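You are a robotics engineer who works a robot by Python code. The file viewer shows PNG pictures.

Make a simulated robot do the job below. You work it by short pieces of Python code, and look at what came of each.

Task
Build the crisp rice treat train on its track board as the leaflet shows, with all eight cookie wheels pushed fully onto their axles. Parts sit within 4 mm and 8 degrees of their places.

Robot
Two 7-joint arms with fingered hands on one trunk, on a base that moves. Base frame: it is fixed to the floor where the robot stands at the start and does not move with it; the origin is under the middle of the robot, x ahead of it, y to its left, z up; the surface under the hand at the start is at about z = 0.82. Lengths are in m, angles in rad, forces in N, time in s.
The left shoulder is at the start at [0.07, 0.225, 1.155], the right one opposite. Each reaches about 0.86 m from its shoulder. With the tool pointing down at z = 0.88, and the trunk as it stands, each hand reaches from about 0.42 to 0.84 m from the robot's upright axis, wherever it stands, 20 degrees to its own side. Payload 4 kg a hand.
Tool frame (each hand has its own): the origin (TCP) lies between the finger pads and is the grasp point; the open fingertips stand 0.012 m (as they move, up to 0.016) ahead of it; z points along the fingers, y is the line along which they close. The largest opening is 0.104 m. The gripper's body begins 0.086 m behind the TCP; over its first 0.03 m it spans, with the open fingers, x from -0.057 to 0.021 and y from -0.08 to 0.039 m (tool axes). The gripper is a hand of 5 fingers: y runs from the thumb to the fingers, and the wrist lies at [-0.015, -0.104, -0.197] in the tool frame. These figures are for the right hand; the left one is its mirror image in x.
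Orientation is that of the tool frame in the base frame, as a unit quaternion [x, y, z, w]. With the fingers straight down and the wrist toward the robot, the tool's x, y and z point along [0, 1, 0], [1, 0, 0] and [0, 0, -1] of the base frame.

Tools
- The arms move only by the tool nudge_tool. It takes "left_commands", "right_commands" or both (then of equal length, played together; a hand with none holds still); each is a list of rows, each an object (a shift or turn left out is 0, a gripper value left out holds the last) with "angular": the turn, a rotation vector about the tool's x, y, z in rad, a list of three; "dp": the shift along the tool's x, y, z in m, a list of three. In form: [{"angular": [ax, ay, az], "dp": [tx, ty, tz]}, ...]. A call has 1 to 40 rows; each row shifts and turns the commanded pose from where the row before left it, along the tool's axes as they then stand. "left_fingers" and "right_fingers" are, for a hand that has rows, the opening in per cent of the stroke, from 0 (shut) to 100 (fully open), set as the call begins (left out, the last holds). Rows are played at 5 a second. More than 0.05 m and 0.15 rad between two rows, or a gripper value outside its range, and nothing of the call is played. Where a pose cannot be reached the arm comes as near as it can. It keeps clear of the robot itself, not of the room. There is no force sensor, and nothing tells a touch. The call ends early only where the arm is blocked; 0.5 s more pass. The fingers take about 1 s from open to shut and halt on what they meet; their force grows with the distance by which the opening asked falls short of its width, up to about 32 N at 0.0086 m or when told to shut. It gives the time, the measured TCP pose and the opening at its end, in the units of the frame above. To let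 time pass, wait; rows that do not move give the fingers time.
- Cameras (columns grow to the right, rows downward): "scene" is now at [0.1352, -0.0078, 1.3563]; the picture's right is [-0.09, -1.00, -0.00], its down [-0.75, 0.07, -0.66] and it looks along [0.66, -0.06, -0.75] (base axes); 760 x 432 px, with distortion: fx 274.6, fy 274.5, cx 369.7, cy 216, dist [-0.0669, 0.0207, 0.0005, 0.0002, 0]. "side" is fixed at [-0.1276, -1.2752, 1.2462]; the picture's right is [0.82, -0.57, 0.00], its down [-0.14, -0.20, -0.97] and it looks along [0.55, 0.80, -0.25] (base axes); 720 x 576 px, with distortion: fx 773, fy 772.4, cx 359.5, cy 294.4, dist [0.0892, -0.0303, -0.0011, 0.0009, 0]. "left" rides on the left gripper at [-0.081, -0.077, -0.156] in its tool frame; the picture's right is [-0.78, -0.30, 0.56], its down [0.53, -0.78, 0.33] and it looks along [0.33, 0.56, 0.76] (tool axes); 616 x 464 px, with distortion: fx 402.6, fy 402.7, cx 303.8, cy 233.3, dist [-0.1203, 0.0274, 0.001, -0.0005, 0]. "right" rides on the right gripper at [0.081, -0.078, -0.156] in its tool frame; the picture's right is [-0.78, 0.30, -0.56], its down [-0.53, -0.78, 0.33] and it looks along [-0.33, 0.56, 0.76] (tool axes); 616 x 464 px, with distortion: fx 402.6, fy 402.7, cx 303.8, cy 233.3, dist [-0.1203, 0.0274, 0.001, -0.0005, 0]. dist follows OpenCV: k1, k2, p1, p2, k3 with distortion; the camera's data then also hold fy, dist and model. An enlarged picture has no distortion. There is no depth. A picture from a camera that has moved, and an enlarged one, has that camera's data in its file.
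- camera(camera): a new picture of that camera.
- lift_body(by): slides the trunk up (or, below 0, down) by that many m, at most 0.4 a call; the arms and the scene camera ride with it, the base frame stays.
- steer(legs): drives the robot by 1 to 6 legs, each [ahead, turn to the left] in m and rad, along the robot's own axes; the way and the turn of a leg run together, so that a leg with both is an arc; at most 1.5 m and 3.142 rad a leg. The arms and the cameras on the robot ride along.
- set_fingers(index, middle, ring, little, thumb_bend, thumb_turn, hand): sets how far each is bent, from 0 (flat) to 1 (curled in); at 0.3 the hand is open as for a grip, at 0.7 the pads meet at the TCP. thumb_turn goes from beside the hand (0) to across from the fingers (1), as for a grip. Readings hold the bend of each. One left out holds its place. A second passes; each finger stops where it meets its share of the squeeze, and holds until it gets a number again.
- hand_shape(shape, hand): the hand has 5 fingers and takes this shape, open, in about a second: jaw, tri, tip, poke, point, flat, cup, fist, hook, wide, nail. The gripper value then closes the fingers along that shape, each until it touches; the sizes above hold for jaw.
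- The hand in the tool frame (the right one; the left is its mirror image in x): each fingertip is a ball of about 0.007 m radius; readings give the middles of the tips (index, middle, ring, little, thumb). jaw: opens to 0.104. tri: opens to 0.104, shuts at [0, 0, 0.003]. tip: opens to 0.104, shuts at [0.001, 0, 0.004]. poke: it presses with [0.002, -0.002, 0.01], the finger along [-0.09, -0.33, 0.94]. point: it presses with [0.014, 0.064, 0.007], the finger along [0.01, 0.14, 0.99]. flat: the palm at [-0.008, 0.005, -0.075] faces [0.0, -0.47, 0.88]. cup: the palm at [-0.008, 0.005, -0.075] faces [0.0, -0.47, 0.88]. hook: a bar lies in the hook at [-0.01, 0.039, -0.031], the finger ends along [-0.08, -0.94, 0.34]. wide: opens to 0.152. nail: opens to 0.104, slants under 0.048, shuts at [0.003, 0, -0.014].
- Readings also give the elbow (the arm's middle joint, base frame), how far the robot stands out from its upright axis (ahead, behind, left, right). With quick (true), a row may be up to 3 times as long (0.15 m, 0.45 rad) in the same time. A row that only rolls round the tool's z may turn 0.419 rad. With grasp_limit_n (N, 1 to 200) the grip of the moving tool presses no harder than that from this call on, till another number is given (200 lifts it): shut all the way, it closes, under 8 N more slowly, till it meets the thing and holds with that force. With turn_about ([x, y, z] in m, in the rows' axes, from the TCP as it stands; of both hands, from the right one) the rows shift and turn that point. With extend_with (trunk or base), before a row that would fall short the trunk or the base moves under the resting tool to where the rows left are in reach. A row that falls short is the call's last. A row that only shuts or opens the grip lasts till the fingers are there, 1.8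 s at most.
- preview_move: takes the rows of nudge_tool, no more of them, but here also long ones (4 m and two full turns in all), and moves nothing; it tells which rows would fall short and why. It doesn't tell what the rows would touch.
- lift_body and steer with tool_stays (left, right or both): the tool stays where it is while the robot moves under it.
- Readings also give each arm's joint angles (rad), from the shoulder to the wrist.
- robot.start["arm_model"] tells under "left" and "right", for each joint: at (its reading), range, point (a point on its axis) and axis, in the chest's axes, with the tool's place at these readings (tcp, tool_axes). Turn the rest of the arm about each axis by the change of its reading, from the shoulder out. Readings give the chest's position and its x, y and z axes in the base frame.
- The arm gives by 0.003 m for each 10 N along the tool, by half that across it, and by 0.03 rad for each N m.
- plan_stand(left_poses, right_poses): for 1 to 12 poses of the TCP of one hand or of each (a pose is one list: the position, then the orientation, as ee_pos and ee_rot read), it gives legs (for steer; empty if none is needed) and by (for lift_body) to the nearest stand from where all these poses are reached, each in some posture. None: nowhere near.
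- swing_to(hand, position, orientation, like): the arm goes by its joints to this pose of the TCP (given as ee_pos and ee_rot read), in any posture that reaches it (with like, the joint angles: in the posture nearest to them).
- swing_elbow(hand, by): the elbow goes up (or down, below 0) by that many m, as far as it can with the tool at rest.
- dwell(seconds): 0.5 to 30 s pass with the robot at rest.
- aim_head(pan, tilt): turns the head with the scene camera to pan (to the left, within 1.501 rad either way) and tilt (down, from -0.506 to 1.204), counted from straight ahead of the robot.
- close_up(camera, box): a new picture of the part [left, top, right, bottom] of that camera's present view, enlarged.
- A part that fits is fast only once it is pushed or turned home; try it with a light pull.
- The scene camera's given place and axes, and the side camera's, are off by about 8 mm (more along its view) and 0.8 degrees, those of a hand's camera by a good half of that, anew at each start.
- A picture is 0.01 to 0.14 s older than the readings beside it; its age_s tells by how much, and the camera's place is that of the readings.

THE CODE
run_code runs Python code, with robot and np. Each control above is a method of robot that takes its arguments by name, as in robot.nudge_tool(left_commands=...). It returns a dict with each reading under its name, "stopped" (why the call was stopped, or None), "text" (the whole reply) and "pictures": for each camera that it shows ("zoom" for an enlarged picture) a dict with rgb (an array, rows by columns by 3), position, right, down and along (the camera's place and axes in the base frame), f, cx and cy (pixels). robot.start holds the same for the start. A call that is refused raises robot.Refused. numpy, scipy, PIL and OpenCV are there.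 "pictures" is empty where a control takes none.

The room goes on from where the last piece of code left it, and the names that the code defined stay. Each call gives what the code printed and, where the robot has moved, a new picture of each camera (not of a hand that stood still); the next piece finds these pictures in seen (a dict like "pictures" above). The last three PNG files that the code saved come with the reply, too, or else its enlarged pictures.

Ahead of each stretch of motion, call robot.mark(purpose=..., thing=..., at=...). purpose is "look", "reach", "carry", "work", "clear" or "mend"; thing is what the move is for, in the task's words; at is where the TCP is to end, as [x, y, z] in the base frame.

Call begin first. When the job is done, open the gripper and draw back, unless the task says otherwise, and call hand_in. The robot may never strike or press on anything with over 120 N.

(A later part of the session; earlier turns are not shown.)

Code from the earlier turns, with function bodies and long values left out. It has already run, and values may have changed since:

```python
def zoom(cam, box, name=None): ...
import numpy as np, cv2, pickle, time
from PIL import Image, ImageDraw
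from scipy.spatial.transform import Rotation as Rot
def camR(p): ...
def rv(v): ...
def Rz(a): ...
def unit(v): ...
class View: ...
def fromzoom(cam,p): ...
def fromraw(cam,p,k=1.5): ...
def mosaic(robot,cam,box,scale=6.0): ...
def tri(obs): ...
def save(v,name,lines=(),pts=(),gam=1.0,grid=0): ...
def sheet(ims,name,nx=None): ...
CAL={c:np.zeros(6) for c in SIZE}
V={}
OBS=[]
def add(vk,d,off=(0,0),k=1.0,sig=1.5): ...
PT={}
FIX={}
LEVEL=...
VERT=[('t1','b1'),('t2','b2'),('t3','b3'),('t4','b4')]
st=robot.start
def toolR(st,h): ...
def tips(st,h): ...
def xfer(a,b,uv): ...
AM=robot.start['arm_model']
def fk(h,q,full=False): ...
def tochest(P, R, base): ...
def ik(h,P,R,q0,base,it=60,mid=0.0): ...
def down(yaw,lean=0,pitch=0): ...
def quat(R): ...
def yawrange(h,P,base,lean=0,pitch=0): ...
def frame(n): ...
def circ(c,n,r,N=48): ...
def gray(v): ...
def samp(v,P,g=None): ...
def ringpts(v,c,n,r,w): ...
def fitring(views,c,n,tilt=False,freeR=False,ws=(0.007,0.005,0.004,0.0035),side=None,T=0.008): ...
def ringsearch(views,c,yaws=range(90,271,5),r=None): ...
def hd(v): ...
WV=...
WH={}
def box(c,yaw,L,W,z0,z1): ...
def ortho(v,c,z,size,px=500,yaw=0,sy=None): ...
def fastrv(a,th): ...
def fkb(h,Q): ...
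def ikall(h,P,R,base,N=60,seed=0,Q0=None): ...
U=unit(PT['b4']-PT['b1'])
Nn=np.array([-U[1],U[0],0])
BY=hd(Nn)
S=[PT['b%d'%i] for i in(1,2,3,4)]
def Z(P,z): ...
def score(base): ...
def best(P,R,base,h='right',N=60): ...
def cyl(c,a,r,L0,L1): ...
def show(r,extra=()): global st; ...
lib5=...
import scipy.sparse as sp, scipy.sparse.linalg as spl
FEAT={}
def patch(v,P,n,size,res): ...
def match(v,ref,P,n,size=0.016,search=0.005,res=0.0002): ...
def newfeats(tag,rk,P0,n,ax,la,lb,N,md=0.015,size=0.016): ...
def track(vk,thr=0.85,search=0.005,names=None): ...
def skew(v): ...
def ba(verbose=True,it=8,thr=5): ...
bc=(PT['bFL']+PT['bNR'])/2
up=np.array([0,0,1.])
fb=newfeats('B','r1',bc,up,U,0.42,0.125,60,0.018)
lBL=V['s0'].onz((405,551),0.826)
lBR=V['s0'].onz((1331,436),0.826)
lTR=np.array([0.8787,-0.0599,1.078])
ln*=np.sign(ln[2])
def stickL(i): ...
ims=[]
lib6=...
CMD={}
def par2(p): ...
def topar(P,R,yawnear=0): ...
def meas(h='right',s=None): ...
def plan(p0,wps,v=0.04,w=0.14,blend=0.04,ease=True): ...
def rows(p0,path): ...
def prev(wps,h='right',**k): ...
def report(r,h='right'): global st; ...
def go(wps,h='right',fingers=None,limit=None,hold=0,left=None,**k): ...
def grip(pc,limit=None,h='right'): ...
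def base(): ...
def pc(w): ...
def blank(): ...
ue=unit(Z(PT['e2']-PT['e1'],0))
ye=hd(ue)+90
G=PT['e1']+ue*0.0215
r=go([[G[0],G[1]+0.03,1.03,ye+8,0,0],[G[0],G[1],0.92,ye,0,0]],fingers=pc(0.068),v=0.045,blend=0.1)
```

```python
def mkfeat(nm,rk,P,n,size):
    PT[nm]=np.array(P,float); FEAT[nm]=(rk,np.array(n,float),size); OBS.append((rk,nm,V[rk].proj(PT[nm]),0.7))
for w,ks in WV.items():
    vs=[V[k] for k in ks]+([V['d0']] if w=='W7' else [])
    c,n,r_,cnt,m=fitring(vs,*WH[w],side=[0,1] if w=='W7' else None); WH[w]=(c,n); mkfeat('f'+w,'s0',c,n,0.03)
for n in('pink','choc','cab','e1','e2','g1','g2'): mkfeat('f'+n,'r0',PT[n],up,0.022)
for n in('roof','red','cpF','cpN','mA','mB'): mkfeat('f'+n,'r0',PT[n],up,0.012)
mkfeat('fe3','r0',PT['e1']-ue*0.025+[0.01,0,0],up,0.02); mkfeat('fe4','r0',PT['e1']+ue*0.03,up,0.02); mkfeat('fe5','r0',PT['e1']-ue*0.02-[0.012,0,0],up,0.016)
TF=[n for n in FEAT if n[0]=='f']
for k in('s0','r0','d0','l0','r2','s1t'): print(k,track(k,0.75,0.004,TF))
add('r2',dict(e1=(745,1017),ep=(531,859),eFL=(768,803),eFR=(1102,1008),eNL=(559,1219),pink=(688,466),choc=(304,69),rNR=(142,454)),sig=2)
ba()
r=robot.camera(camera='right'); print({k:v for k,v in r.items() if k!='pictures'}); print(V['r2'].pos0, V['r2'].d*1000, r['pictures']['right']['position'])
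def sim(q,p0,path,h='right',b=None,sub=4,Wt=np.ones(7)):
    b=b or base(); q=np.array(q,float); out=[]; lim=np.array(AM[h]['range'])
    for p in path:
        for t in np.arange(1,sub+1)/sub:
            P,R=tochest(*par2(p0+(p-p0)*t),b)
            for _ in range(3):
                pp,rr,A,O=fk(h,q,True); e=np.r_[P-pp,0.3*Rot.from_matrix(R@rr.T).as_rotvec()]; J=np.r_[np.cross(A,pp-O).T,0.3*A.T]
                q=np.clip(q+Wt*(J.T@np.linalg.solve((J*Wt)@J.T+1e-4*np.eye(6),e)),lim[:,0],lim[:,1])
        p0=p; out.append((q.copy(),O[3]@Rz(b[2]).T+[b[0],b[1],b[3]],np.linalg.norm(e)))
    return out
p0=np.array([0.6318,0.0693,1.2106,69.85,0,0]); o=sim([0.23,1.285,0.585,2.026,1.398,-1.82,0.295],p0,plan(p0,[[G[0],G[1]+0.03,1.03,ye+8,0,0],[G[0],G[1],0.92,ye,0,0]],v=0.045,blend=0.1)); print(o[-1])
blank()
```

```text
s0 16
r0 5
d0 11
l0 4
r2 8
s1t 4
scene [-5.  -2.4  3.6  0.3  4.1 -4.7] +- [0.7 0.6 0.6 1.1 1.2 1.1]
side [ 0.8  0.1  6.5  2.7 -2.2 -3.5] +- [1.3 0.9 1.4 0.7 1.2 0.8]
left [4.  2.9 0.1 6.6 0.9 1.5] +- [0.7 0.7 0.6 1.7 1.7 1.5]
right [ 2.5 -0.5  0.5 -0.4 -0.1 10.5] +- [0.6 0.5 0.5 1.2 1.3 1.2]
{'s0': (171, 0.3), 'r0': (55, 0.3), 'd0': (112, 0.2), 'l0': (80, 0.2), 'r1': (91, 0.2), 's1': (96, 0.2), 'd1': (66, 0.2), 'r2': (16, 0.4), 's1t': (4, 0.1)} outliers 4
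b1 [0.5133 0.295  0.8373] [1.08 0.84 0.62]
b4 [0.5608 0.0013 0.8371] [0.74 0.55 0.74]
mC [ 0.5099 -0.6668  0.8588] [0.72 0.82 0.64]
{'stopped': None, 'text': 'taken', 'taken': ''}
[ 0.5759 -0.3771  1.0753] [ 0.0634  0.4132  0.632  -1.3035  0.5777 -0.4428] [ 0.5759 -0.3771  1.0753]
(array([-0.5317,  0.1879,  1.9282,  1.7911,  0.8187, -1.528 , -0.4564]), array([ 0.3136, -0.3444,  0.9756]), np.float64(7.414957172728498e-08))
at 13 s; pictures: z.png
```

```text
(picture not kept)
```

```python
def upd():
    global U,Nn,BY,S,TIP
    S=[(PT['b%d'%i]+Z(PT['t%d'%i],PT['b%d'%i][2]))/2 for i in(1,2,3,4)]; TIP=[PT['t%d'%i][2] for i in(1,2,3,4)]
    U=unit(Z(S[3]-S[0],0)); Nn=np.array([-U[1],U[0],0]); BY=hd(Nn)
upd(); print(S,TIP,BY)
LIM=np.array(AM['right']['range'])
def selfmotion(q,dz,h='right'):
    q=np.array(q,float); P,R,A,O=fk(h,q,True); z0=O[3][2]
    for _ in range(600):
        pp,rr,A,O=fk(h,q,True); e=np.r_[P-pp,0.3*Rot.from_matrix(R@rr.T).as_rotvec()]; J=np.r_[np.cross(A,pp-O).T,0.3*A.T]
        if (O[3][2]-z0)*np.sign(dz)>=abs(dz): break
        nv=np.linalg.svd(J)[2][-1]; de=(np.cross(A[:3],O[3]-O[:3]).T@nv[:3])[2]
        q=q+np.linalg.pinv(J)@e+0.02*nv*np.sign(de*dz)
    return q
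def simrep(q,p0,legs,**k):
    for nm,wps in legs:
        path=plan(p0,wps,**k); o=sim(q,p0,path,sub=2); Q=np.array([x[0] for x in o]); E=np.array([x[1] for x in o]); M=np.minimum(Q-LIM[:,0],LIM[:,1]-Q)
        i=E[:,2].argmin(); print('  ',nm,'q',np.round(Q[-1],1),'elb',np.round(E[-1],2),'lowest',np.round(E[i],2),'margin %.2f j%d'%(M.min(),M.min(0).argmin()+1),'err %.3f'%max(x[2] for x in o)); q=Q[-1]; p0=path[-1]
    return q,p0
Gq=S[1]-U*0.0215; gg=(PT['g1']+PT['g2'])/2; gq=(S[2]+S[3])/2
legs=[('down',[[*G[:2],0.857,ye,0,0]]),('carry',[[*G[:2],1.0,ye,0,0],[0.62,-0.1,1.03,100,0,0],[*Gq[:2],1.0,BY+180,0,0]]),('place',[[*Gq[:2],0.86,BY+180,0,0]]),
 ('toG',[[*Gq[:2],1.0,BY+180,0,0],[*gg[:2],1.0,181,0,0],[*gg[:2],0.857,181,0,0]]),('Gq',[[*gg[:2],0.98,181,0,0],[*gq[:2],0.98,189,0,0],[*gq[:2],0.86,189,0,0]]),
 ('W1',[[*gq[:2],0.97,189,0,0],[0.59,-0.2,0.97,99,0,0],[0.59,-0.2,0.855,99,10,0]]),('f0',[[0.59,-0.2,0.98,99,10,0],[0.58,0.3,0.98,99,10,0],[0.58,0.3,0.863,99,10,0]]),
 ('W6',[[0.58,0.3,1.0,99,10,0],[0.65,-0.1,1.0,10,0,0],[0.748,-0.438,0.96,-85,0,0],[0.748,-0.438,0.855,-85,0,0]]),('n0',[[0.748,-0.438,0.98,-85,0,0],[0.46,0.28,1.0,-81,5,15],[0.46,0.28,0.863,-81,5,15]])]
for dz in(0,0.15,0.3,0.4):
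    q=selfmotion(st['right_joint angles'],dz) if dz else st['right_joint angles']; print(dz,np.round(q,2)); simrep(q,CMD['right'],legs)
blank()
```

```text
[array([0.5134, 0.2949, 0.8373]), array([0.5264, 0.214 , 0.8373]), array([0.5518, 0.0583, 0.8373]), array([0.5609, 0.0013, 0.8371])] [np.float64(0.9546402449857909), np.float64(0.946953335081567), np.float64(0.9326963153267196), np.float64(0.932961506870313)] 9.194417895545582
0 [-0.65  0.14  1.83  1.79  0.91 -1.42 -0.37]
   down q [-0.6  0.1  1.8  1.7  0.9 -1.3 -0.5] elb [ 0.28 -0.35  0.98] lowest [ 0.28 -0.35  0.98] margin 0.50 j2 err 0.000
   carry q [ 1.   0.7 -0.6  1.3  1.6 -2.  -1.6] elb [ 0.57 -0.03  1.11] lowest [ 0.28 -0.36  0.98] margin 0.02 j6 err 0.000
   place q [ 0.8  0.7 -0.7  1.1  1.5 -1.8 -1.9] elb [ 0.55 -0.03  1.07] lowest [ 0.55 -0.03  1.07] margin 0.05 j6 err 0.000
   toG q [ 0.7  2.1 -2.1  1.9  2.4 -0.8 -3. ] elb [ 0.54 -0.35  1.36] lowest [ 0.55 -0.04  1.08] margin 0.03 j6 err 0.003
   Gq q [ 0.2  1.3 -0.6  1.7  1.9 -1.5 -2. ] elb [ 0.6  -0.23  1.15] lowest [ 0.6  -0.23  1.15] margin 0.05 j7 err 0.000
   W1 q [ 1.1  2.1 -2.2  1.8  2.9 -0.7 -1.9] elb [ 0.52 -0.39  1.31] lowest [ 0.61 -0.23  1.16] margin 0.00 j5 err 0.010
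   f0 q [-1.2  2.3  0.6  1.4  2.9 -0.3 -1. ] elb [ 0.6  -0.05  1.32] lowest [ 0.6  -0.06  1.32] margin 0.00 j1 err 0.164
   W6 q [-1.1  2.  -1.   1.5  2.8 -0.2  1.7] elb [ 0.62 -0.17  1.29] lowest [ 0.62 -0.17  1.29] margin 0.00 j1 err 0.133
   n0 q [-1.2  2.6  0.4  1.5  2.2 -1.   3. ] elb [0.55 0.03 1.35] lowest [ 0.62 -0.17  1.31] margin 0.00 j1 err 0.136
0.15 [-1.26  0.12  1.37  1.79  1.26 -0.84 -0.04]
   down q [-1.1  0.1  1.3  1.7  1.2 -0.8 -0.1] elb [ 0.25 -0.45  1.1 ] lowest [ 0.25 -0.45  1.1 ] margin 0.00 j1 err 0.001
   carry q [-1.2  2.4  0.7  1.3  2.7 -1.4 -2. ] elb [ 0.58 -0.02  1.33] lowest [ 0.25 -0.45  1.11] margin 0.00 j1 err 0.034
   place q [-1.2  2.5  0.5  1.2  2.9 -1.1 -2.3] elb [0.56 0.02 1.34] lowest [ 0.58 -0.01  1.34] margin 0.00 j1 err 0.159
   toG q [ 0.6  2.1 -2.   1.9  2.5 -0.8 -3. ] elb [ 0.55 -0.34  1.36] lowest [0.57 0.01 1.34] margin 0.00 j1 err 0.133
   Gq q [ 0.1  1.2 -0.4  1.7  1.8 -1.6 -1.9] elb [ 0.6  -0.23  1.13] lowest [ 0.6  -0.23  1.13] margin 0.01 j7 err 0.000
   W1 q [ 1.1  2.1 -2.2  1.8  2.9 -0.7 -1.9] elb [ 0.52 -0.39  1.31] lowest [ 0.6  -0.24  1.14] margin 0.00 j5 err 0.012
   f0 q [-1.2  2.3  0.6  1.4  2.9 -0.3 -1. ] elb [ 0.6  -0.05  1.32] lowest [ 0.6  -0.06  1.32] margin 0.00 j1 err 0.164
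   W6 q [-1.1  2.  -1.   1.5  2.8 -0.2  1.7] elb [ 0.62 -0.17  1.29] lowest [ 0.62 -0.17  1.29] margin 0.00 j1 err 0.133
   n0 q [-1.2  2.6  0.4  1.5  2.2 -1.   3. ] elb [0.55 0.03 1.35] lowest [ 0.62 -0.17  1.31] margin 0.00 j1 err 0.136
0.3 [-1.76  0.32  1.02  1.79  1.54 -0.3   0.13]
   down q [-1.1  0.1  1.3  1.7  1.2 -0.8 -0.1] elb [ 0.25 -0.45  1.11] lowest [ 0.25 -0.45  1.11] margin 0.00 j1 err 0.057
   carry q [-1.2  2.4  0.7  1.3  2.7 -1.4 -2. ] elb [ 0.58 -0.02  1.33] lowest [ 0.25 -0.46  1.11] margin 0.00 j1 err 0.034
   place q [-1.2  2.5  0.5  1.2  2.9 -1.1 -2.3] elb [0.56 0.02 1.34] lowest [ 0.58 -0.01  1.34] margin 0.00 j1 err 0.159
   toG q [ 0.6  2.1 -2.   1.9  2.5 -0.8 -3. ] elb [ 0.55 -0.34  1.36] lowest [0.57 0.01 1.34] margin 0.00 j1 err 0.133
   Gq q [ 0.1  1.2 -0.4  1.7  1.8 -1.6 -1.9] elb [ 0.6  -0.23  1.13] lowest [ 0.6  -0.23  1.13] margin 0.01 j7 err 0.000
   W1 q [ 1.1  2.1 -2.2  1.8  2.9 -0.7 -1.9] elb [ 0.52 -0.39  1.31] lowest [ 0.6  -0.24  1.14] margin 0.00 j5 err 0.012
   f0 q [-1.2  2.3  0.6  1.4  2.9 -0.3 -1. ] elb [ 0.6  -0.05  1.32] lowest [ 0.6  -0.06  1.32] margin 0.00 j1 err 0.164
   W6 q [-1.1  2.  -1.   1.5  2.8 -0.2  1.7] elb [ 0.62 -0.17  1.29] lowest [ 0.62 -0.17  1.29] margin 0.00 j1 err 0.133
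   n0 q [-1.2  2.6  0.4  1.5  2.2 -1.   3. ] elb [0.55 0.03 1.35] lowest [ 0.62 -0.17  1.31] margin 0.00 j1 err 0.136
0.4 [-2.26  0.68  0.76  1.79  4.76 -0.32 -2.65]
   down q [-1.2  0.1  1.1  1.8  2.7 -0.5 -0.7] elb [ 0.3  -0.46  1.11] lowest [ 0.3  -0.46  1.11] margin 0.00 j1 err 0.506
   carry q [-1.2  2.4  0.7  1.3  2.7 -1.4 -2. ] elb [ 0.58 -0.02  1.33] lowest [ 0.2  -0.44  1.11] margin 0.00 j1 err 0.381
   place q [-1.2  2.5  0.5  1.2  2.9 -1.1 -2.3] elb [0.56 0.02 1.34] lowest [ 0.58 -0.01  1.34] margin 0.00 j1 err 0.159
   toG q [ 0.6  2.1 -2.   1.9  2.5 -0.8 -3. ] elb [ 0.55 -0.34  1.36] lowest [0.57 0.01 1.34] margin 0.00 j1 err 0.133
   Gq q [ 0.1  1.2 -0.4  1.7  1.8 -1.6 -1.9] elb [ 0.6  -0.23  1.13] lowest [ 0.6  -0.23  1.13] margin 0.01 j7 err 0.000
   W1 q [ 1.1  2.1 -2.2  1.8  2.9 -0.7 -1.9] elb [ 0.52 -0.39  1.31] lowest [ 0.6  -0.24  1.14] margin 0.00 j5 err 0.012
   f0 q [-1.2  2.3  0.6  1.4  2.9 -0.3 -1. ] elb [ 0.6  -0.05  1.32] lowest [ 0.6  -0.06  1.32] margin 0.00 j1 err 0.164
   W6 q [-1.1  2.  -1.   1.5  2.8 -0.2  1.7] elb [ 0.62 -0.17  1.29] lowest [ 0.62 -0.17  1.29] margin 0.00 j1 err 0.133
   n0 q [-1.2  2.6  0.4  1.5  2.2 -1.   3. ] elb [0.55 0.03 1.35] lowest [ 0.62 -0.17  1.31] margin 0.00 j1 err 0.136
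at 13 s; pictures: z.png
```

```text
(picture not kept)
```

```python
lib7=r'''
def _zero(h):
    P,R,A,O=fk(h,np.zeros(7),True); return P,R,A,O
def _dec(Rm,a1,a2,a3):
    """both solutions of Rm = R(a1,t1) R(a2,t2) R(a3,t3), batched"""
    v=Rm@a3; k=v@a1; p=(a1@a2)*(a2@a3); A=a1@a3-p; B=a1@np.cross(a2,a3); ph=np.arctan2(B,A); d=np.arccos(np.clip((k-p)/np.hypot(A,B),-1,1)); out=[]
    def ang(a,x,y):
        x=x-np.outer(x@a,a); y=y-np.outer(y@a,a); return np.arctan2(np.cross(x,y)@a,(x*y).sum(1))
    for t2 in(ph+d,ph-d):
        R2=Rot.from_rotvec(np.outer(t2,a2)).as_matrix(); t1=ang(a1,R2@a3,v); R1=Rot.from_rotvec(np.outer(t1,a1)).as_matrix()
        R3=(R1@R2).transpose(0,2,1)@Rm; t3=ang(a3,np.tile(a2,(len(Rm),1)),R3@a2); out.append(np.c_[t1,t2,t3])
    return out
Z0={h:_zero(h) for h in AM}
def aik(p,b=None,h='right',n=120):
    """all postures for pose p: Q[branch,psi,7], margin[branch,psi], elbow[psi]"""
    b=b or base(); P,R=tochest(*par2(p),b); P0,R0,A,O=Z0[h]; lim=np.array(AM[h]['range']); Sh=O[1]; W=P+R@(R0.T@(O[5]-P0)); d=np.linalg.norm(W-Sh)
    t=np.linspace(0.03,2.7,300); Wt=O[3]+Rot.from_rotvec(np.outer(t,A[3])).apply(O[5]-O[3]); D=np.linalg.norm(Wt-Sh,axis=1); i0=D.argmax()
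    if d>D.max(): return None
    q4=np.interp(-d,-D[i0:],t[i0:]); R4=rv(A[3]*q4); w0=O[3]+R4@(O[5]-O[3])-Sh; e0=O[3]-Sh
    u0=unit(w0); v0=unit(e0-u0*(e0@u0)); F0=np.c_[u0,v0,np.cross(u0,v0)]; u=unit(W-Sh); v=unit(np.array([0,0,1.])-u*u[2]); psi=np.linspace(-np.pi,np.pi,n,endpoint=False)
    Rs=Rot.from_rotvec(np.outer(psi,u)).as_matrix()@np.c_[u,v,np.cross(u,v)]@F0.T; Rw=(Rs@R4).transpose(0,2,1)@R@R0.T; c=lim.mean(1); Q=[]
    for s in _dec(Rs,*A[:3]):
        for w in _dec(Rw,*A[4:]): q=np.c_[s,np.full(n,q4),w]; Q.append((q-c+np.pi)%(2*np.pi)-np.pi+c)
    Q=np.array(Q); return Q,np.minimum(Q-lim[:,0],lim[:,1]-Q).min(2),(Rs@e0+Sh)@Rz(b[2]).T+[b[0],b[1],b[3]],np.degrees(psi)
def fmap(nm,p,b=None,m0=0.1):
    o=aik(p,b)
    if o is None: print(nm,'too far'); return
    Q,M,E,psi=o; s=nm+':'
    for k in range(4):
        ok=(M[k]>m0)&(E[:,2]>0.97)
        if not ok.any(): continue
        idx=np.where(ok)[0]
        for seg in np.split(idx,np.where(np.diff(idx)>1)[0]+1):
            i=seg[M[k,seg].argmax()]; s+='\n      %s%s psi %d..%d best %d m%.2f ez%.2f q%s'%('lo' if Q[k,i,1]<np.pi/2 else 'HI','-' if Q[k,i,5]<0 else '+',psi[seg[0]],psi[seg[-1]],psi[i],M[k,i],E[i,2],str(np.round(Q[k,i],1)).replace('  ',' '))
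    print(s)
'''
open('lib7.py','w').write(lib7); exec(lib7)
for nm,p in dict(tanP=[*G[:2],0.857,ye,0,0],tanQ=[*Gq[:2],0.86,189,0,0],tanQh=[*Gq[:2],0.98,189,0,0],gP1=[*gg[:2],0.857,1,0,0],gP181=[*gg[:2],0.857,181,0,0],gQ9=[*gq[:2],0.86,9,0,0],gQ189=[*gq[:2],0.86,189,0,0],
  W1=[0.59,-0.2,0.855,99,5,0],W3=[0.8,-0.33,0.855,85,5,0],W2=[0.59,-0.337,0.855,46,5,0],W7=[0.72,-0.59,0.855,17.6,5,0],f0=[0.56,0.3,0.863,99,5,0],f3=[0.6,0.0,0.863,99,5,0],W6=[0.748,-0.438,0.855,-85,5,0],W5=[0.85,-0.505,0.855,-77,5,0],W8=[0.556,-0.655,0.855,-102,5,0],n0=[0.47,0.28,0.863,-81,5,15],n3=[0.52,0,0.863,-81,5,15]).items(): fmap(nm,p)
blank()
```

```text
0.8 -1.7 1.1 2.2 -1.4 -2. ]
tanQh:
      lo+ psi -69..-39 best -48 m0.25 ez1.33 q[ 1.8 -0.1 2.3 1.3 1.1 1.7 0.2]
      lo+ psi 50..119 best 72 m0.57 ez1.26 q[ 1.7 0.9 -2.  1.3 -0.8 1.4 1.3]
      lo- psi 50..119 best 77 m0.53 ez1.25 q[ 1.6 0.9 -1.8 1.3 2.3 -1.5 -1.8]
gP1:
      HI+ psi -54..-42 best -54 m0.21 ez1.26 q[-0.8 1.7 -1.4 2.3 2.4 1.5 0.3]
      HI- psi -54..-51 best -54 m0.14 ez1.26 q[-0.8 1.7 -1.4 2.3 -0.7 -1.5 -2.9]
      lo+ psi -63..-51 best -60 m0.21 ez1.24 q[1.8 1.4 2.2 2.3 2.5 1.5 0.4]
      lo- psi -63..-51 best -60 m0.21 ez1.24 q[ 1.8 1.4 2.2 2.3 -0.7 -1.5 -2.8]
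gP181:
      HI+ psi -39..59 best -15 m0.60 ez1.35 q[-0.2 2. -1.5 1.9 -0.  0.7 -0.4]
      HI- psi -39..-33 best -36 m0.22 ez1.32 q[-0.9 2. -1.1 1.9 -2.6 -0.7 2.3]
      HI- psi 20..59 best 38 m0.30 ez1.31 q[ 1.2 2.3 -2.2 1.9 2. -1.1 -2.7]
      lo+ psi -126..-18 best -33 m0.62 ez1.33 q[ 2.3 1.1 1.9 1.9 0.4 0.7 -0.8]
      lo- psi -126..-33 best -48 m0.44 ez1.29 q[ 1.9 1.  2.1 1.9 -2.4 -0.8 2.1]
gQ9:
      lo+ psi 63..74 best 65 m0.14 ez1.23 q[ 1.4 1.4 -2.2 2.3 -2.7 1.5 -0.8]
      lo- psi 63..140 best 65 m0.20 ez1.23 q[ 1.4 1.4 -2.2 2.3 0.4 -1.5 2.4]
gQ189:
      HI+ psi 23..29 best 27 m0.10 ez1.33 q[-1.  2.2 0.  1.7 -0.3 0.9 0.6]
      lo+ psi -93..-42 best -63 m0.37 ez1.24 q[ 1.6 -0.  2.2 1.7 1.3 1.5 -0.5]
      lo+ psi 59..119 best 68 m0.75 ez1.22 q[ 1.2 1.4 -1.8 1.7 -1.  1.3 1.1]
      lo- psi -93..-42 best -69 m0.34 ez1.22 q[ 1.5 -0.1 2.1 1.7 -1.8 -1.6 2.7]
      lo- psi 59..119 best 68 m0.74 ez1.22 q[ 1.2 1.4 -1.8 1.7 2.1 -1.3 -2.1]
W1:
      HI+ psi -36..74 best -3 m0.61 ez1.36 q[-0.  2. -1.6 1.8 0.9 0.8 0.2]
      HI- psi -3..14 best 9 m0.30 ez1.35 q[ 0.4 2. -1.8 1.8 -2.5 -0.6 -2.7]
      HI- psi 41..74 best 47 m0.31 ez1.28 q[ 1.3 2.2 -2.2 1.8 2.6 -0.6 -1.8]
      lo+ psi -87..-12 best -27 m0.57 ez1.33 q[2.3 1.1 2. 1.8 1.2 1.1 0. ]
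      lo+ psi 101..140 best 122 m0.37 ez1.03 q[-0.8 0.3 1.2 1.8 -1.7 1.6 1.9]
      lo- psi 101..140 best 122 m0.37 ez1.03 q[-0.8 0.3 1.2 1.8 1.5 -1.6 -1.3]
W3:
      HI+ psi -24..-9 best -15 m0.47 ez1.21 q[2.4 1.7 2.1 0.5 0.8 1.4 0.9]
      HI+ psi 74..167 best 104 m0.45 ez1.13 q[ 2.4 2.1 -2.1 0.5 -1.3 1.5 1.4]
      HI- psi -24..-9 best -15 m0.47 ez1.21 q[ 2.4 1.7 2.1 0.5 -2.3 -1.4 -2.2]
      HI- psi 74..167 best 104 m0.45 ez1.13 q[ 2.4 2.1 -2.1 0.5 1.9 -1.5 -1.8]
      lo+ psi -180..-171 best -180 m0.17 ez1.08 q[-0.2 1.  1.8 0.5 -2.6 1.8 1.3]
      lo+ psi -126..-120 best -123 m0.15 ez1.11 q[0.2 1.1 2.4 0.5 2.7 1.9 1. ]
      lo+ psi -39..-6 best -30 m0.50 ez1.20 q[-0.1 1.5 -2.  0.5 1.1 1.5 0.9]
      lo+ psi 65..176 best 113 m0.44 ez1.12 q[-0.7 1.  1.1 0.5 -1.4 1.6 1.4]
      lo- psi -180..-120 best -180 m0.17 ez1.08 q[-0.2 1.  1.8 0.5 0.6 -1.8 -1.9]
      lo- psi -39..-6 best -30 m0.50 ez1.20 q[-0.1 1.5 -2.  0.5 -2.1 -1.5 -2.3]
      lo- psi 65..176 best 113 m0.44 ez1.12 q[-0.7 1.  1.1 0.5 1.7 -1.6 -1.7]
W2:
      HI+ psi -51..-21 best -45 m0.67 ez1.29 q[-0.5 1.8 -1.8 1.8 1.7 1.3 0.3]
      HI- psi -51..-21 best -51 m0.14 ez1.28 q[-0.9 1.8 -1.4 1.8 -1.3 -1.4 -2.9]
      lo+ psi -78..-42 best -51 m0.61 ez1.28 q[2.3 1.4 1.7 1.8 1.8 1.4 0.3]
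      lo+ psi 108..140 best 140 m0.41 ez0.98 q[-0.6 0.  1.7 1.8 -1.9 1.6 2.2]
      lo- psi -78..-42 best -69 m0.22 ez1.22 q[ 1.4 1.3 2.3 1.8 -1.2 -1.6 -2.8]
      lo- psi 108..140 best 140 m0.41 ez0.98 q[-0.6 0.  1.7 1.8 1.2 -1.6 -1. ]
W7:
      HI+ psi -180..-165 best -171 m0.20 ez1.09 q[ 2.4 2.4 -0.5 0.5 -2.6 1.5 1.8]
      HI+ psi -117..-33 best -90 m0.50 ez1.15 q[2.3 2. 1. 0.5 2.3 1.4 1.4]
      HI+ psi 50..68 best 54 m0.15 ez1.18 q[ 1.8 2.4 -2.4 0.5 -0.3 0.9 1.7]
      HI+ psi 158..176 best 176 m0.16 ez1.08 q[ 2.4 2.4 -0.7 0.5 -2.4 1.4 1.8]
      HI- psi -180..-33 best -99 m0.50 ez1.14 q[ 2.4 2.1 0.8 0.5 -0.7 -1.4 -1.7]
      HI- psi 59..68 best 59 m0.13 ez1.18 q[ 1.8 2.4 -2.3 0.5 2.7 -1. -1.4]
      HI- psi 158..176 best 176 m0.16 ez1.08 q[ 2.4 2.4 -0.7 0.5 0.7 -1.4 -1.3]
      lo+ psi -102..-69 best -90 m0.33 ez1.15 q[-0.8 1.1 -2.2 0.5 2.3 1.4 1.4]
      lo+ psi 113..176 best 158 m0.33 ez1.09 q[-0.8 0.7 2.2 0.5 -2.2 1.4 1.9]
      lo- psi -102..-69 best -90 m0.33 ez1.15 q[-0.8 1.1 -2.2 0.5 -0.8 -1.4 -1.7]
      lo- psi 113..176 best 158 m0.33 ez1.09 q[-0.8 0.7 2.2 0.5 1. -1.4 -1.2]
f0:
      lo+ psi -180..-171 best -180 m0.25 ez0.97 q[ 0.5 0.2 0.3 1.4 -2.6 1.5 2.4]
      lo+ psi -75..-45 best -54 m0.23 ez1.25 q[ 1.6 -0.2 2.3 1.4 2.1 1.1 1.1]
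      lo+ psi 50..68 best 56 m0.28 ez1.25 q[ 1.6 0.9 -2.3 1.4 -1.  0.3 2.7]
      lo+ psi 108..176 best 162 m0.45 ez0.98 q[ 0.4 0.4 0.1 1.4 -2.4 1.4 2.6]
      lo- psi -180..-120 best -180 m0.48 ez0.97 q[ 0.5 0.2 0.3 1.4 0.5 -1.5 -0.8]
      lo- psi -75..-45 best -54 m0.23 ez1.25 q[ 1.6 -0.2 2.3 1.4 -1.1 -1.1 -2. ]
      lo- psi 50..176 best 86 m1.10 ez1.16 q[ 1.1 1. -1.4 1.4 1.6 -0.6 -0.2]
f3:
      HI+ psi -15..81 best 27 m0.61 ez1.34 q[-0.4 1.9 -0.8 1.9 0.7 0.3 0.7]
      HI- psi -15..32 best 23 m0.48 ez1.35 q[-0.4 2. -0.7 1.9 -2.3 -0.4 -2.5]
      HI- psi 47..81 best 56 m0.61 ez1.27 q[ 1.2 1.8 -1.9 1.9 2.2 -0.4 -1. ]
      lo+ psi -90..-24 best -66 m0.36 ez1.24 q[1.6 0.2 2.2 1.9 2. 1.6 0.4]
      lo+ psi 20..27 best 27 m0.18 ez1.34 q[2.8 1.2 2.4 1.9 0.7 0.3 0.7]
      lo+ psi 86..140 best 126 m0.61 ez1.02 q[-0.5 0.6 0.7 1.9 -1.8 1.3 2.4]
      lo- psi -90..-24 best -72 m0.29 ez1.21 q[ 1.5 0.2 2.2 1.9 -1.1 -1.7 -2.7]
      lo- psi 20..27 best 27 m0.18 ez1.34 q[ 2.8 1.2 2.4 1.9 -2.4 -0.3 -2.4]
      lo- psi 86..140 best 126 m0.61 ez1.02 q[-0.5 0.6 0.7 1.9 1.3 -1.3 -0.8]
W6:
      HI+ psi -36..90 best -9 m0.68 ez1.33 q[-0.2 1.9 -1.6 1.5 -1.6 0.4 -0.5]
      HI- psi -36..90 best 23 m0.43 ez1.32 q[ 0.9 2. -2.1 1.5 1.3 -0.8 2.6]
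      lo+ psi -156..-12 best -27 m0.61 ez1.31 q[ 2.3 1.2 2.  1.5 -1.2 0.2 -0.6]
      lo+ psi 101..108 best 104 m0.17 ez1.10 q[-1.  0.6 1.1 1.5 -2.7 1.6 -1.2]
      lo- psi -156..-45 best -150 m0.70 ez0.98 q[ 0.4 0.5 1.9 1.5 -0.8 -1.3 0.7]
      lo- psi -36..-12 best -30 m0.56 ez1.31 q[ 2.3 1.2 2.  1.5 2.1 -0.2 2.4]
      lo- psi 101..155 best 119 m0.36 ez1.05 q[-0.8 0.5 1.2 1.5 0.3 -1.6 1.7]
W5:
      HI+ psi -27..0 best -18 m0.87 ez1.26 q[-0.2 1.7 -1.7 0.9 -0.6 0.4 -1.6]
      HI+ psi 45..113 best 83 m0.36 ez1.16 q[ 2.  2.2 -2.2 0.9 -2.3 1.1 -1.5]
      HI- psi -24..0 best -12 m0.48 ez1.26 q[ 0.3 1.7 -2.1 0.9 2.4 -0.4 1.7]
      HI- psi 45..162 best 83 m0.36 ez1.16 q[ 2.  2.2 -2.2 0.9 0.8 -1.1 1.7]
      lo+ psi -180..-84 best -150 m0.57 ez1.05 q[ 0.2 0.8 2.  0.9 2.3 1.1 -2.4]
      lo+ psi -39..-21 best -24 m0.57 ez1.25 q[ 2.4 1.5 1.9 0.9 -0.4 0.4 -1.7]
      lo+ psi 90..113 best 104 m0.25 ez1.12 q[-0.9 0.9 1.1 0.9 -2.6 1.2 -1.6]
      lo+ psi 173..176 best 176 m0.14 ez1.03 q[-0.1 0.8 1.7 0.9 2.7 1.2 -2.2]
      lo- psi -180..-84 best -177 m0.79 ez1.03 q[-0.1 0.8 1.8 0.9 -0.5 -1.2 0.9]
      lo- psi -24..-21 best -21 m0.21 ez1.25 q[ 2.7 1.5 1.7 0.9 2.7 -0.4 1.5]
      lo- psi 90..176 best 176 m0.77 ez1.03 q[-0.1 0.8 1.7 0.9 -0.4 -1.2 1. ]
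W8:
      HI+ psi -63..-60 best -60 m0.22 ez1.24 q[1.6 1.6 2.2 1.5 1.9 0.3 2.8]
      HI- psi -63..-60 best -63 m0.60 ez1.23 q[ 2.4 1.6 1.4 1.5 -1.3 -0.3 -0.3]
      lo+ psi -162..-162 best -162 m0.12 ez0.97 q[-0.1 0.5 2.4 1.5 2.6 1.3 -2.6]
      lo+ psi -66..-63 best -63 m0.18 ez1.23 q[-0.8 1.5 -1.8 1.5 1.9 0.3 2.8]
      lo+ psi 110..110 best 110 m0.11 ez1.08 q[-1.  0.1 1.5 1.5 -2.8 1.4 -1.6]
      lo- psi -162..-162 best -162 m0.12 ez0.97 q[-0.1 0.5 2.4 1.5 -0.6 -1.3 0.6]
      lo- psi -66..-63 best -63 m0.38 ez1.23 q[-0.8 1.5 -1.8 1.5 -1.3 -0.3 -0.3]
      lo- psi 110..162 best 155 m0.53 ez0.98 q[-0.5 0.2 2.  1.5 -0.1 -1.5 1.1]
n0:
      lo+ psi 45..108 best 68 m0.53 ez1.22 q[ 1.5 0.5 -2.  1.3 -1.5 1.5 0.3]
      lo- psi 45..108 best 77 m0.18 ez1.20 q[ 1.4 0.5 -1.8 1.3 1.6 -1.6 -2.8]
n3:
      HI+ psi 23..41 best 27 m0.15 ez1.36 q[-1.  2.4 0.  2.2 -1.7 0.8 0.6]
      HI- psi 23..41 best 27 m0.15 ez1.36 q[-1.  2.4 0.  2.2 1.5 -0.8 -2.5]
      lo+ psi 65..99 best 68 m0.29 ez1.24 q[ 1.6 1.3 -2.2 2.2 -1.9 1.4 0.5]
      lo- psi 65..99 best 68 m0.29 ez1.24 q[ 1.6 1.3 -2.2 2.2 1.2 -1.4 -2.7]
at 13 s; pictures: z.png
```

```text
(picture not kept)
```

```python
def pv(wps,h='right',p0=None):
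    p=np.array(CMD[h] if p0 is None else p0); path=[]; idx=[]
    for i,w in enumerate(wps):
        w=np.array(w[:6],float); n=int(np.abs(w[3:]-p[3:]).max()//100)+1
        for t in np.arange(1,n+1)/n: path.append(p+(w-p)*t); idx.append(i)
        p=w
    r=robot.preview_move(**{h+'_commands':rows(CMD[h],path)}); t=r['text'].split('\n'); print([l[:260] for l in t if 'fingertips' not in l], '' if 'every row' in t[0] else idx)
A=[[*G[:2],0.857,ye,0,0],[*G[:2],0.98,ye,0,0],[0.62,-0.1,1.0,100,0,0],[*Gq[:2],0.99,BY+180,0,0],[*Gq[:2],0.86,BY+180,0,0],[*Gq[:2],0.99,BY+180,0,0]]
pv(A)
pv(A+[[*gg[:2],0.98,181,0,0],[*gg[:2],0.857,181,0,0],[*gg[:2],0.97,181,0,0],[*gq[:2],0.97,189,0,0],[*gq[:2],0.86,189,0,0]])
pv(A+[[*gg[:2],0.98,1,0,0],[*gg[:2],0.857,1,0,0],[*gg[:2],0.97,1,0,0],[*gq[:2],0.97,9,0,0],[*gq[:2],0.86,9,0,0]])
pv([[*gg[:2],0.95,1,0,0],[*gg[:2],0.857,1,0,0],[*gg[:2],0.97,1,0,0],[*gq[:2],0.97,9,0,0],[*gq[:2],0.86,9,0,0]])
blank()
```

```text
['every row is in reach'] 
['every row is in reach'] 
['right hand would fall short: row 8, 9, 10, 11, 12 (row 8: joint 4 at its end (1 is at the shoulder); short by 0.257 m and 1.466 rad; another posture of the arm reaches the last pose; with extend_with the robot looks for a place from which the rows are in reach'] [0, 1, 2, 3, 4, 5, 6, 6, 7, 8, 9, 10]
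['right hand would fall short: row 4, 5 (row 4: joint 4 at its end (1 is at the shoulder); short by 0.367 m and 0.14 rad; another posture of the arm reaches the last pose; with extend_with the robot looks for a place from which the rows are in reach)'] [0, 1, 2, 3, 4]
at 13 s; pictures: scene, side, z.png
```

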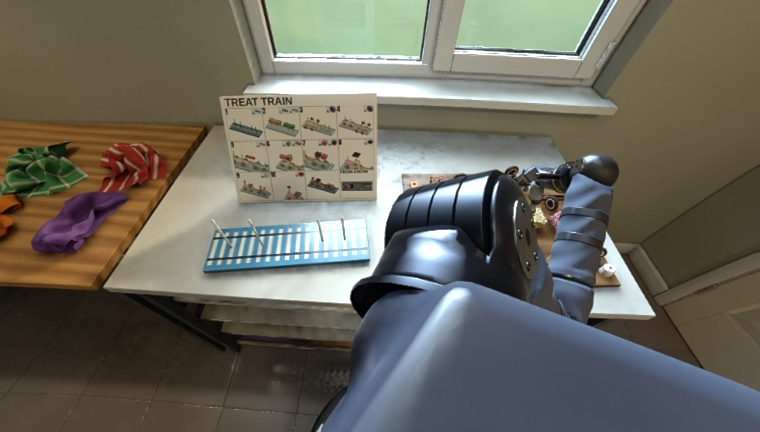

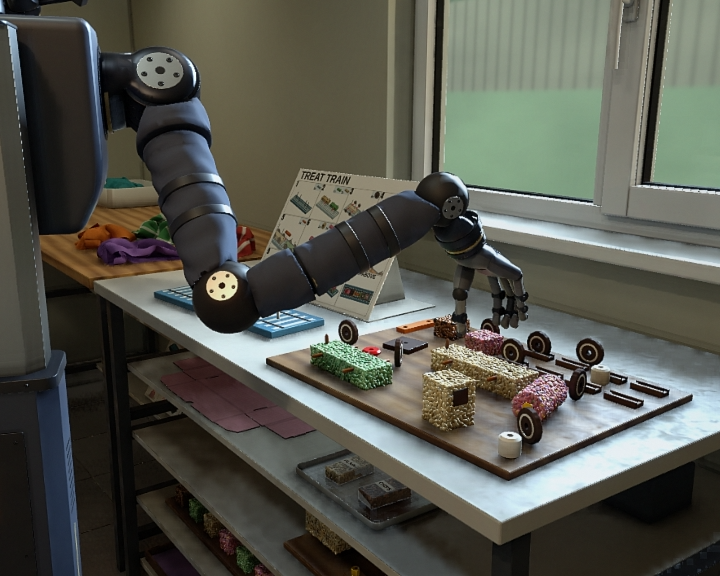

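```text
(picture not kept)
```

```python
def sync(k=0.7,h='right'):
    m=topar(*meas(h),CMD[h][3]); CMD[h]=CMD[h]+k*(m-CMD[h])
sync()
ue=unit(Z(PT['e2']-PT['e1'],0)); ye=hd(ue)+90; G=PT['e1']+ue*0.0215; print(G,ye)
r=go([[*G[:2],G[2]-0.007,ye,0,0]],v=0.02)
r=grip(pc(0.042),15)
V['r3']=mosaic(robot,'right',[60,130,400,464],3); V['d3']=mosaic(robot,'side',[420,270,560,405],5)
def chassisL(h1,u,kind,zt=None):
    """wireframe from top hole h1, direction u to the second hole (3D), upright up"""
    a0,a1,d,pin,ax={'e':(-0.058,0.112,0.082,-0.048,(-0.0135,0.0755)),'g':(-0.06,0.09,0.058,-0.05,(-0.024,0.059))}[kind]
    u=unit(u); w=up if zt is None else zt; n=unit(np.cross(w,u)); w=np.cross(u,n); L=[]
    C=np.array([h1+u*a+n*b for a,b in((a0,.025),(a1,.025),(a1,-.025),(a0,-.025),(a0,.025))]); L+=[C,C-w*0.03]+[np.array([c,c-w*0.03]) for c in C[:4]]
    L+=[circ(h1,w,.004),circ(h1+u*d,w,.004),circ(h1+u*pin+w*0.0135,w,.003)]
    for a in ax:
        for s in(-1,1): L+=[circ(h1+u*a+n*s*0.04-w*0.0046,n,.003)]
    return L
L=chassisL(PT['e1'],ue,'e')
sheet([save(V['r3'].around(PT['e1'],0.15,750),None,lines=L,pts=list(tips(st,'right'))),save(V['d3'].around(G+[0,0,0.04],0.2,750),None,lines=L,pts=list(tips(st,'right')))],'a.png')
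```

```text
[ 0.6588 -0.4545  0.8632] 3.9201361414706355
t 15.0 stop None right pos [ 0.6607 -0.4539  0.8714] err mm [ 1.9  0.6 15.2] rot err deg [-0.4 -2.4  0.2] w 0.0653 
   q [-0.59, 0.093, 1.785, 1.719, 0.885, -1.267, -0.469] elbow [0.2769, -0.3498, 0.9817] chest z 1.2501
   NOTE ["right joints allow a turn about the tool's z of: [3.665, -2.793]"]
t 16.3 stop None right pos [ 0.6619 -0.4538  0.8716] err mm [ 3.1  0.7 15.4] rot err deg [-0.5 -2.5  0.2] w 0.0548 
   q [-0.59, 0.094, 1.785, 1.719, 0.885, -1.267, -0.468] elbow [0.2797, -0.3477, 0.9805] chest z 1.2494
   NOTE ["right joints allow a turn about the tool's z of: [3.665, -2.793]"]
   tips [[0.0058, 0.0382, 0.0033], [-0.0115, 0.038, 0.0019], [-0.0269, 0.0342, 0.0002], [-0.0415, 0.0366, -0.0117], [0.0, -0.0306, 0.0032]] bend [0.46, 0.47, 0.5, 0.5, 0.51, 1.0]
at 17 s; pictures: scene, right, side, a.png
```

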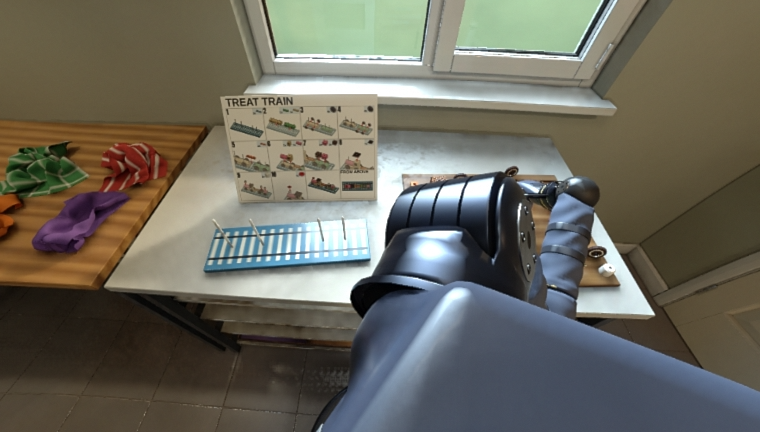

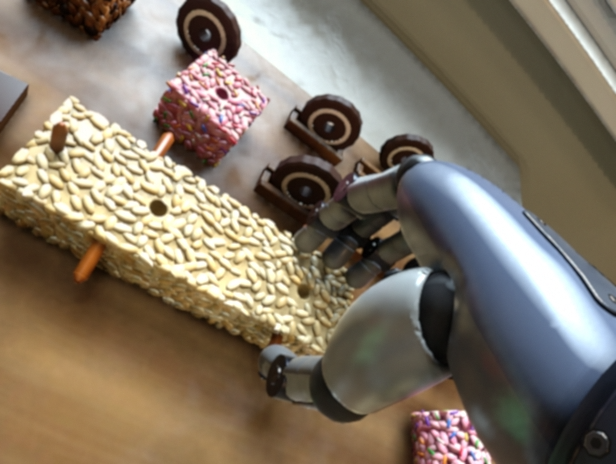

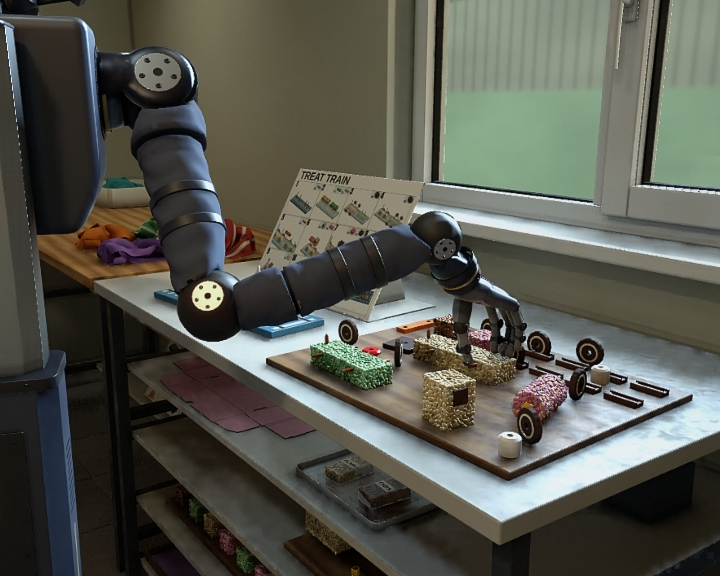

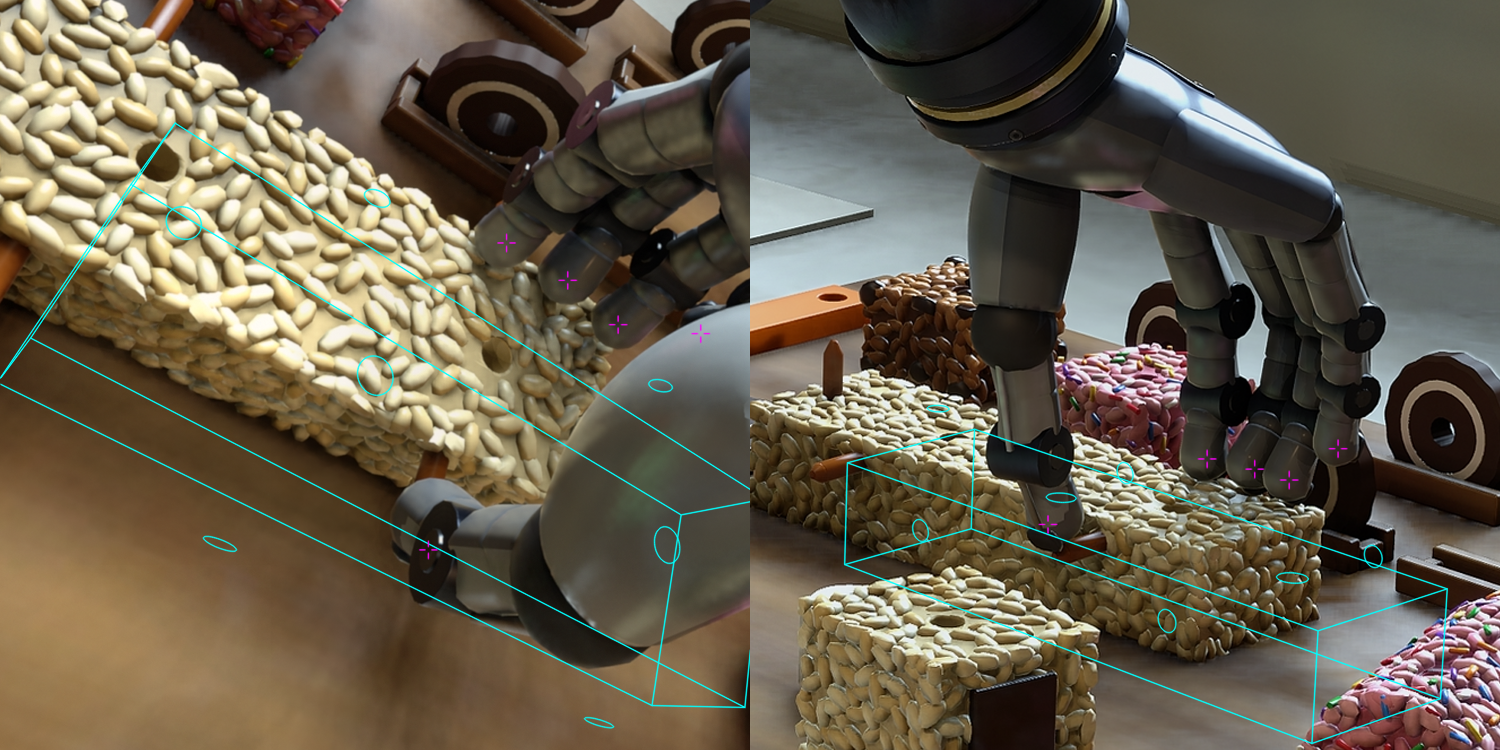

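```python
robot.mark(purpose='mend',thing='tan engine chassis',at=[G[0]+0.01,G[1]+0.04,0.91])
c=CMD['right'].copy()
r=go([[*c[:2],0.895,*c[3:]],[c[0]+0.008,c[1]+0.04,0.91,*c[3:]]],v=0.025,blend=0.015)
V['r4']=mosaic(robot,'right',[0,0,400,400],3); V['d4']=mosaic(robot,'side',[300,300,640,470],4)
sheet([save(V['r4'].crop((720,660),1440,1320,0.7),None,grid=100),save(V['d4'].crop((650,380),900,600,1),None,grid=100,pts=[PT[n] for n in('pink','roof','mA','cab','choc','fW2','fW6')])],'a.png')
```

```text
t 18.2 stop None right pos [ 0.6662 -0.4117  0.9115] err mm [-0.6  2.8  1.5] rot err deg [ 0.1 -0.1  0.2] w 0.0415 
   q [-0.599, 0.131, 1.759, 1.885, 0.833, -1.422, -0.284] elbow [0.2911, -0.3558, 0.9813] chest z 1.249
   NOTE ["right joints allow a turn about the tool's z of: [4.189, -2.618]"]
at 18 s; pictures: scene, right, side
```

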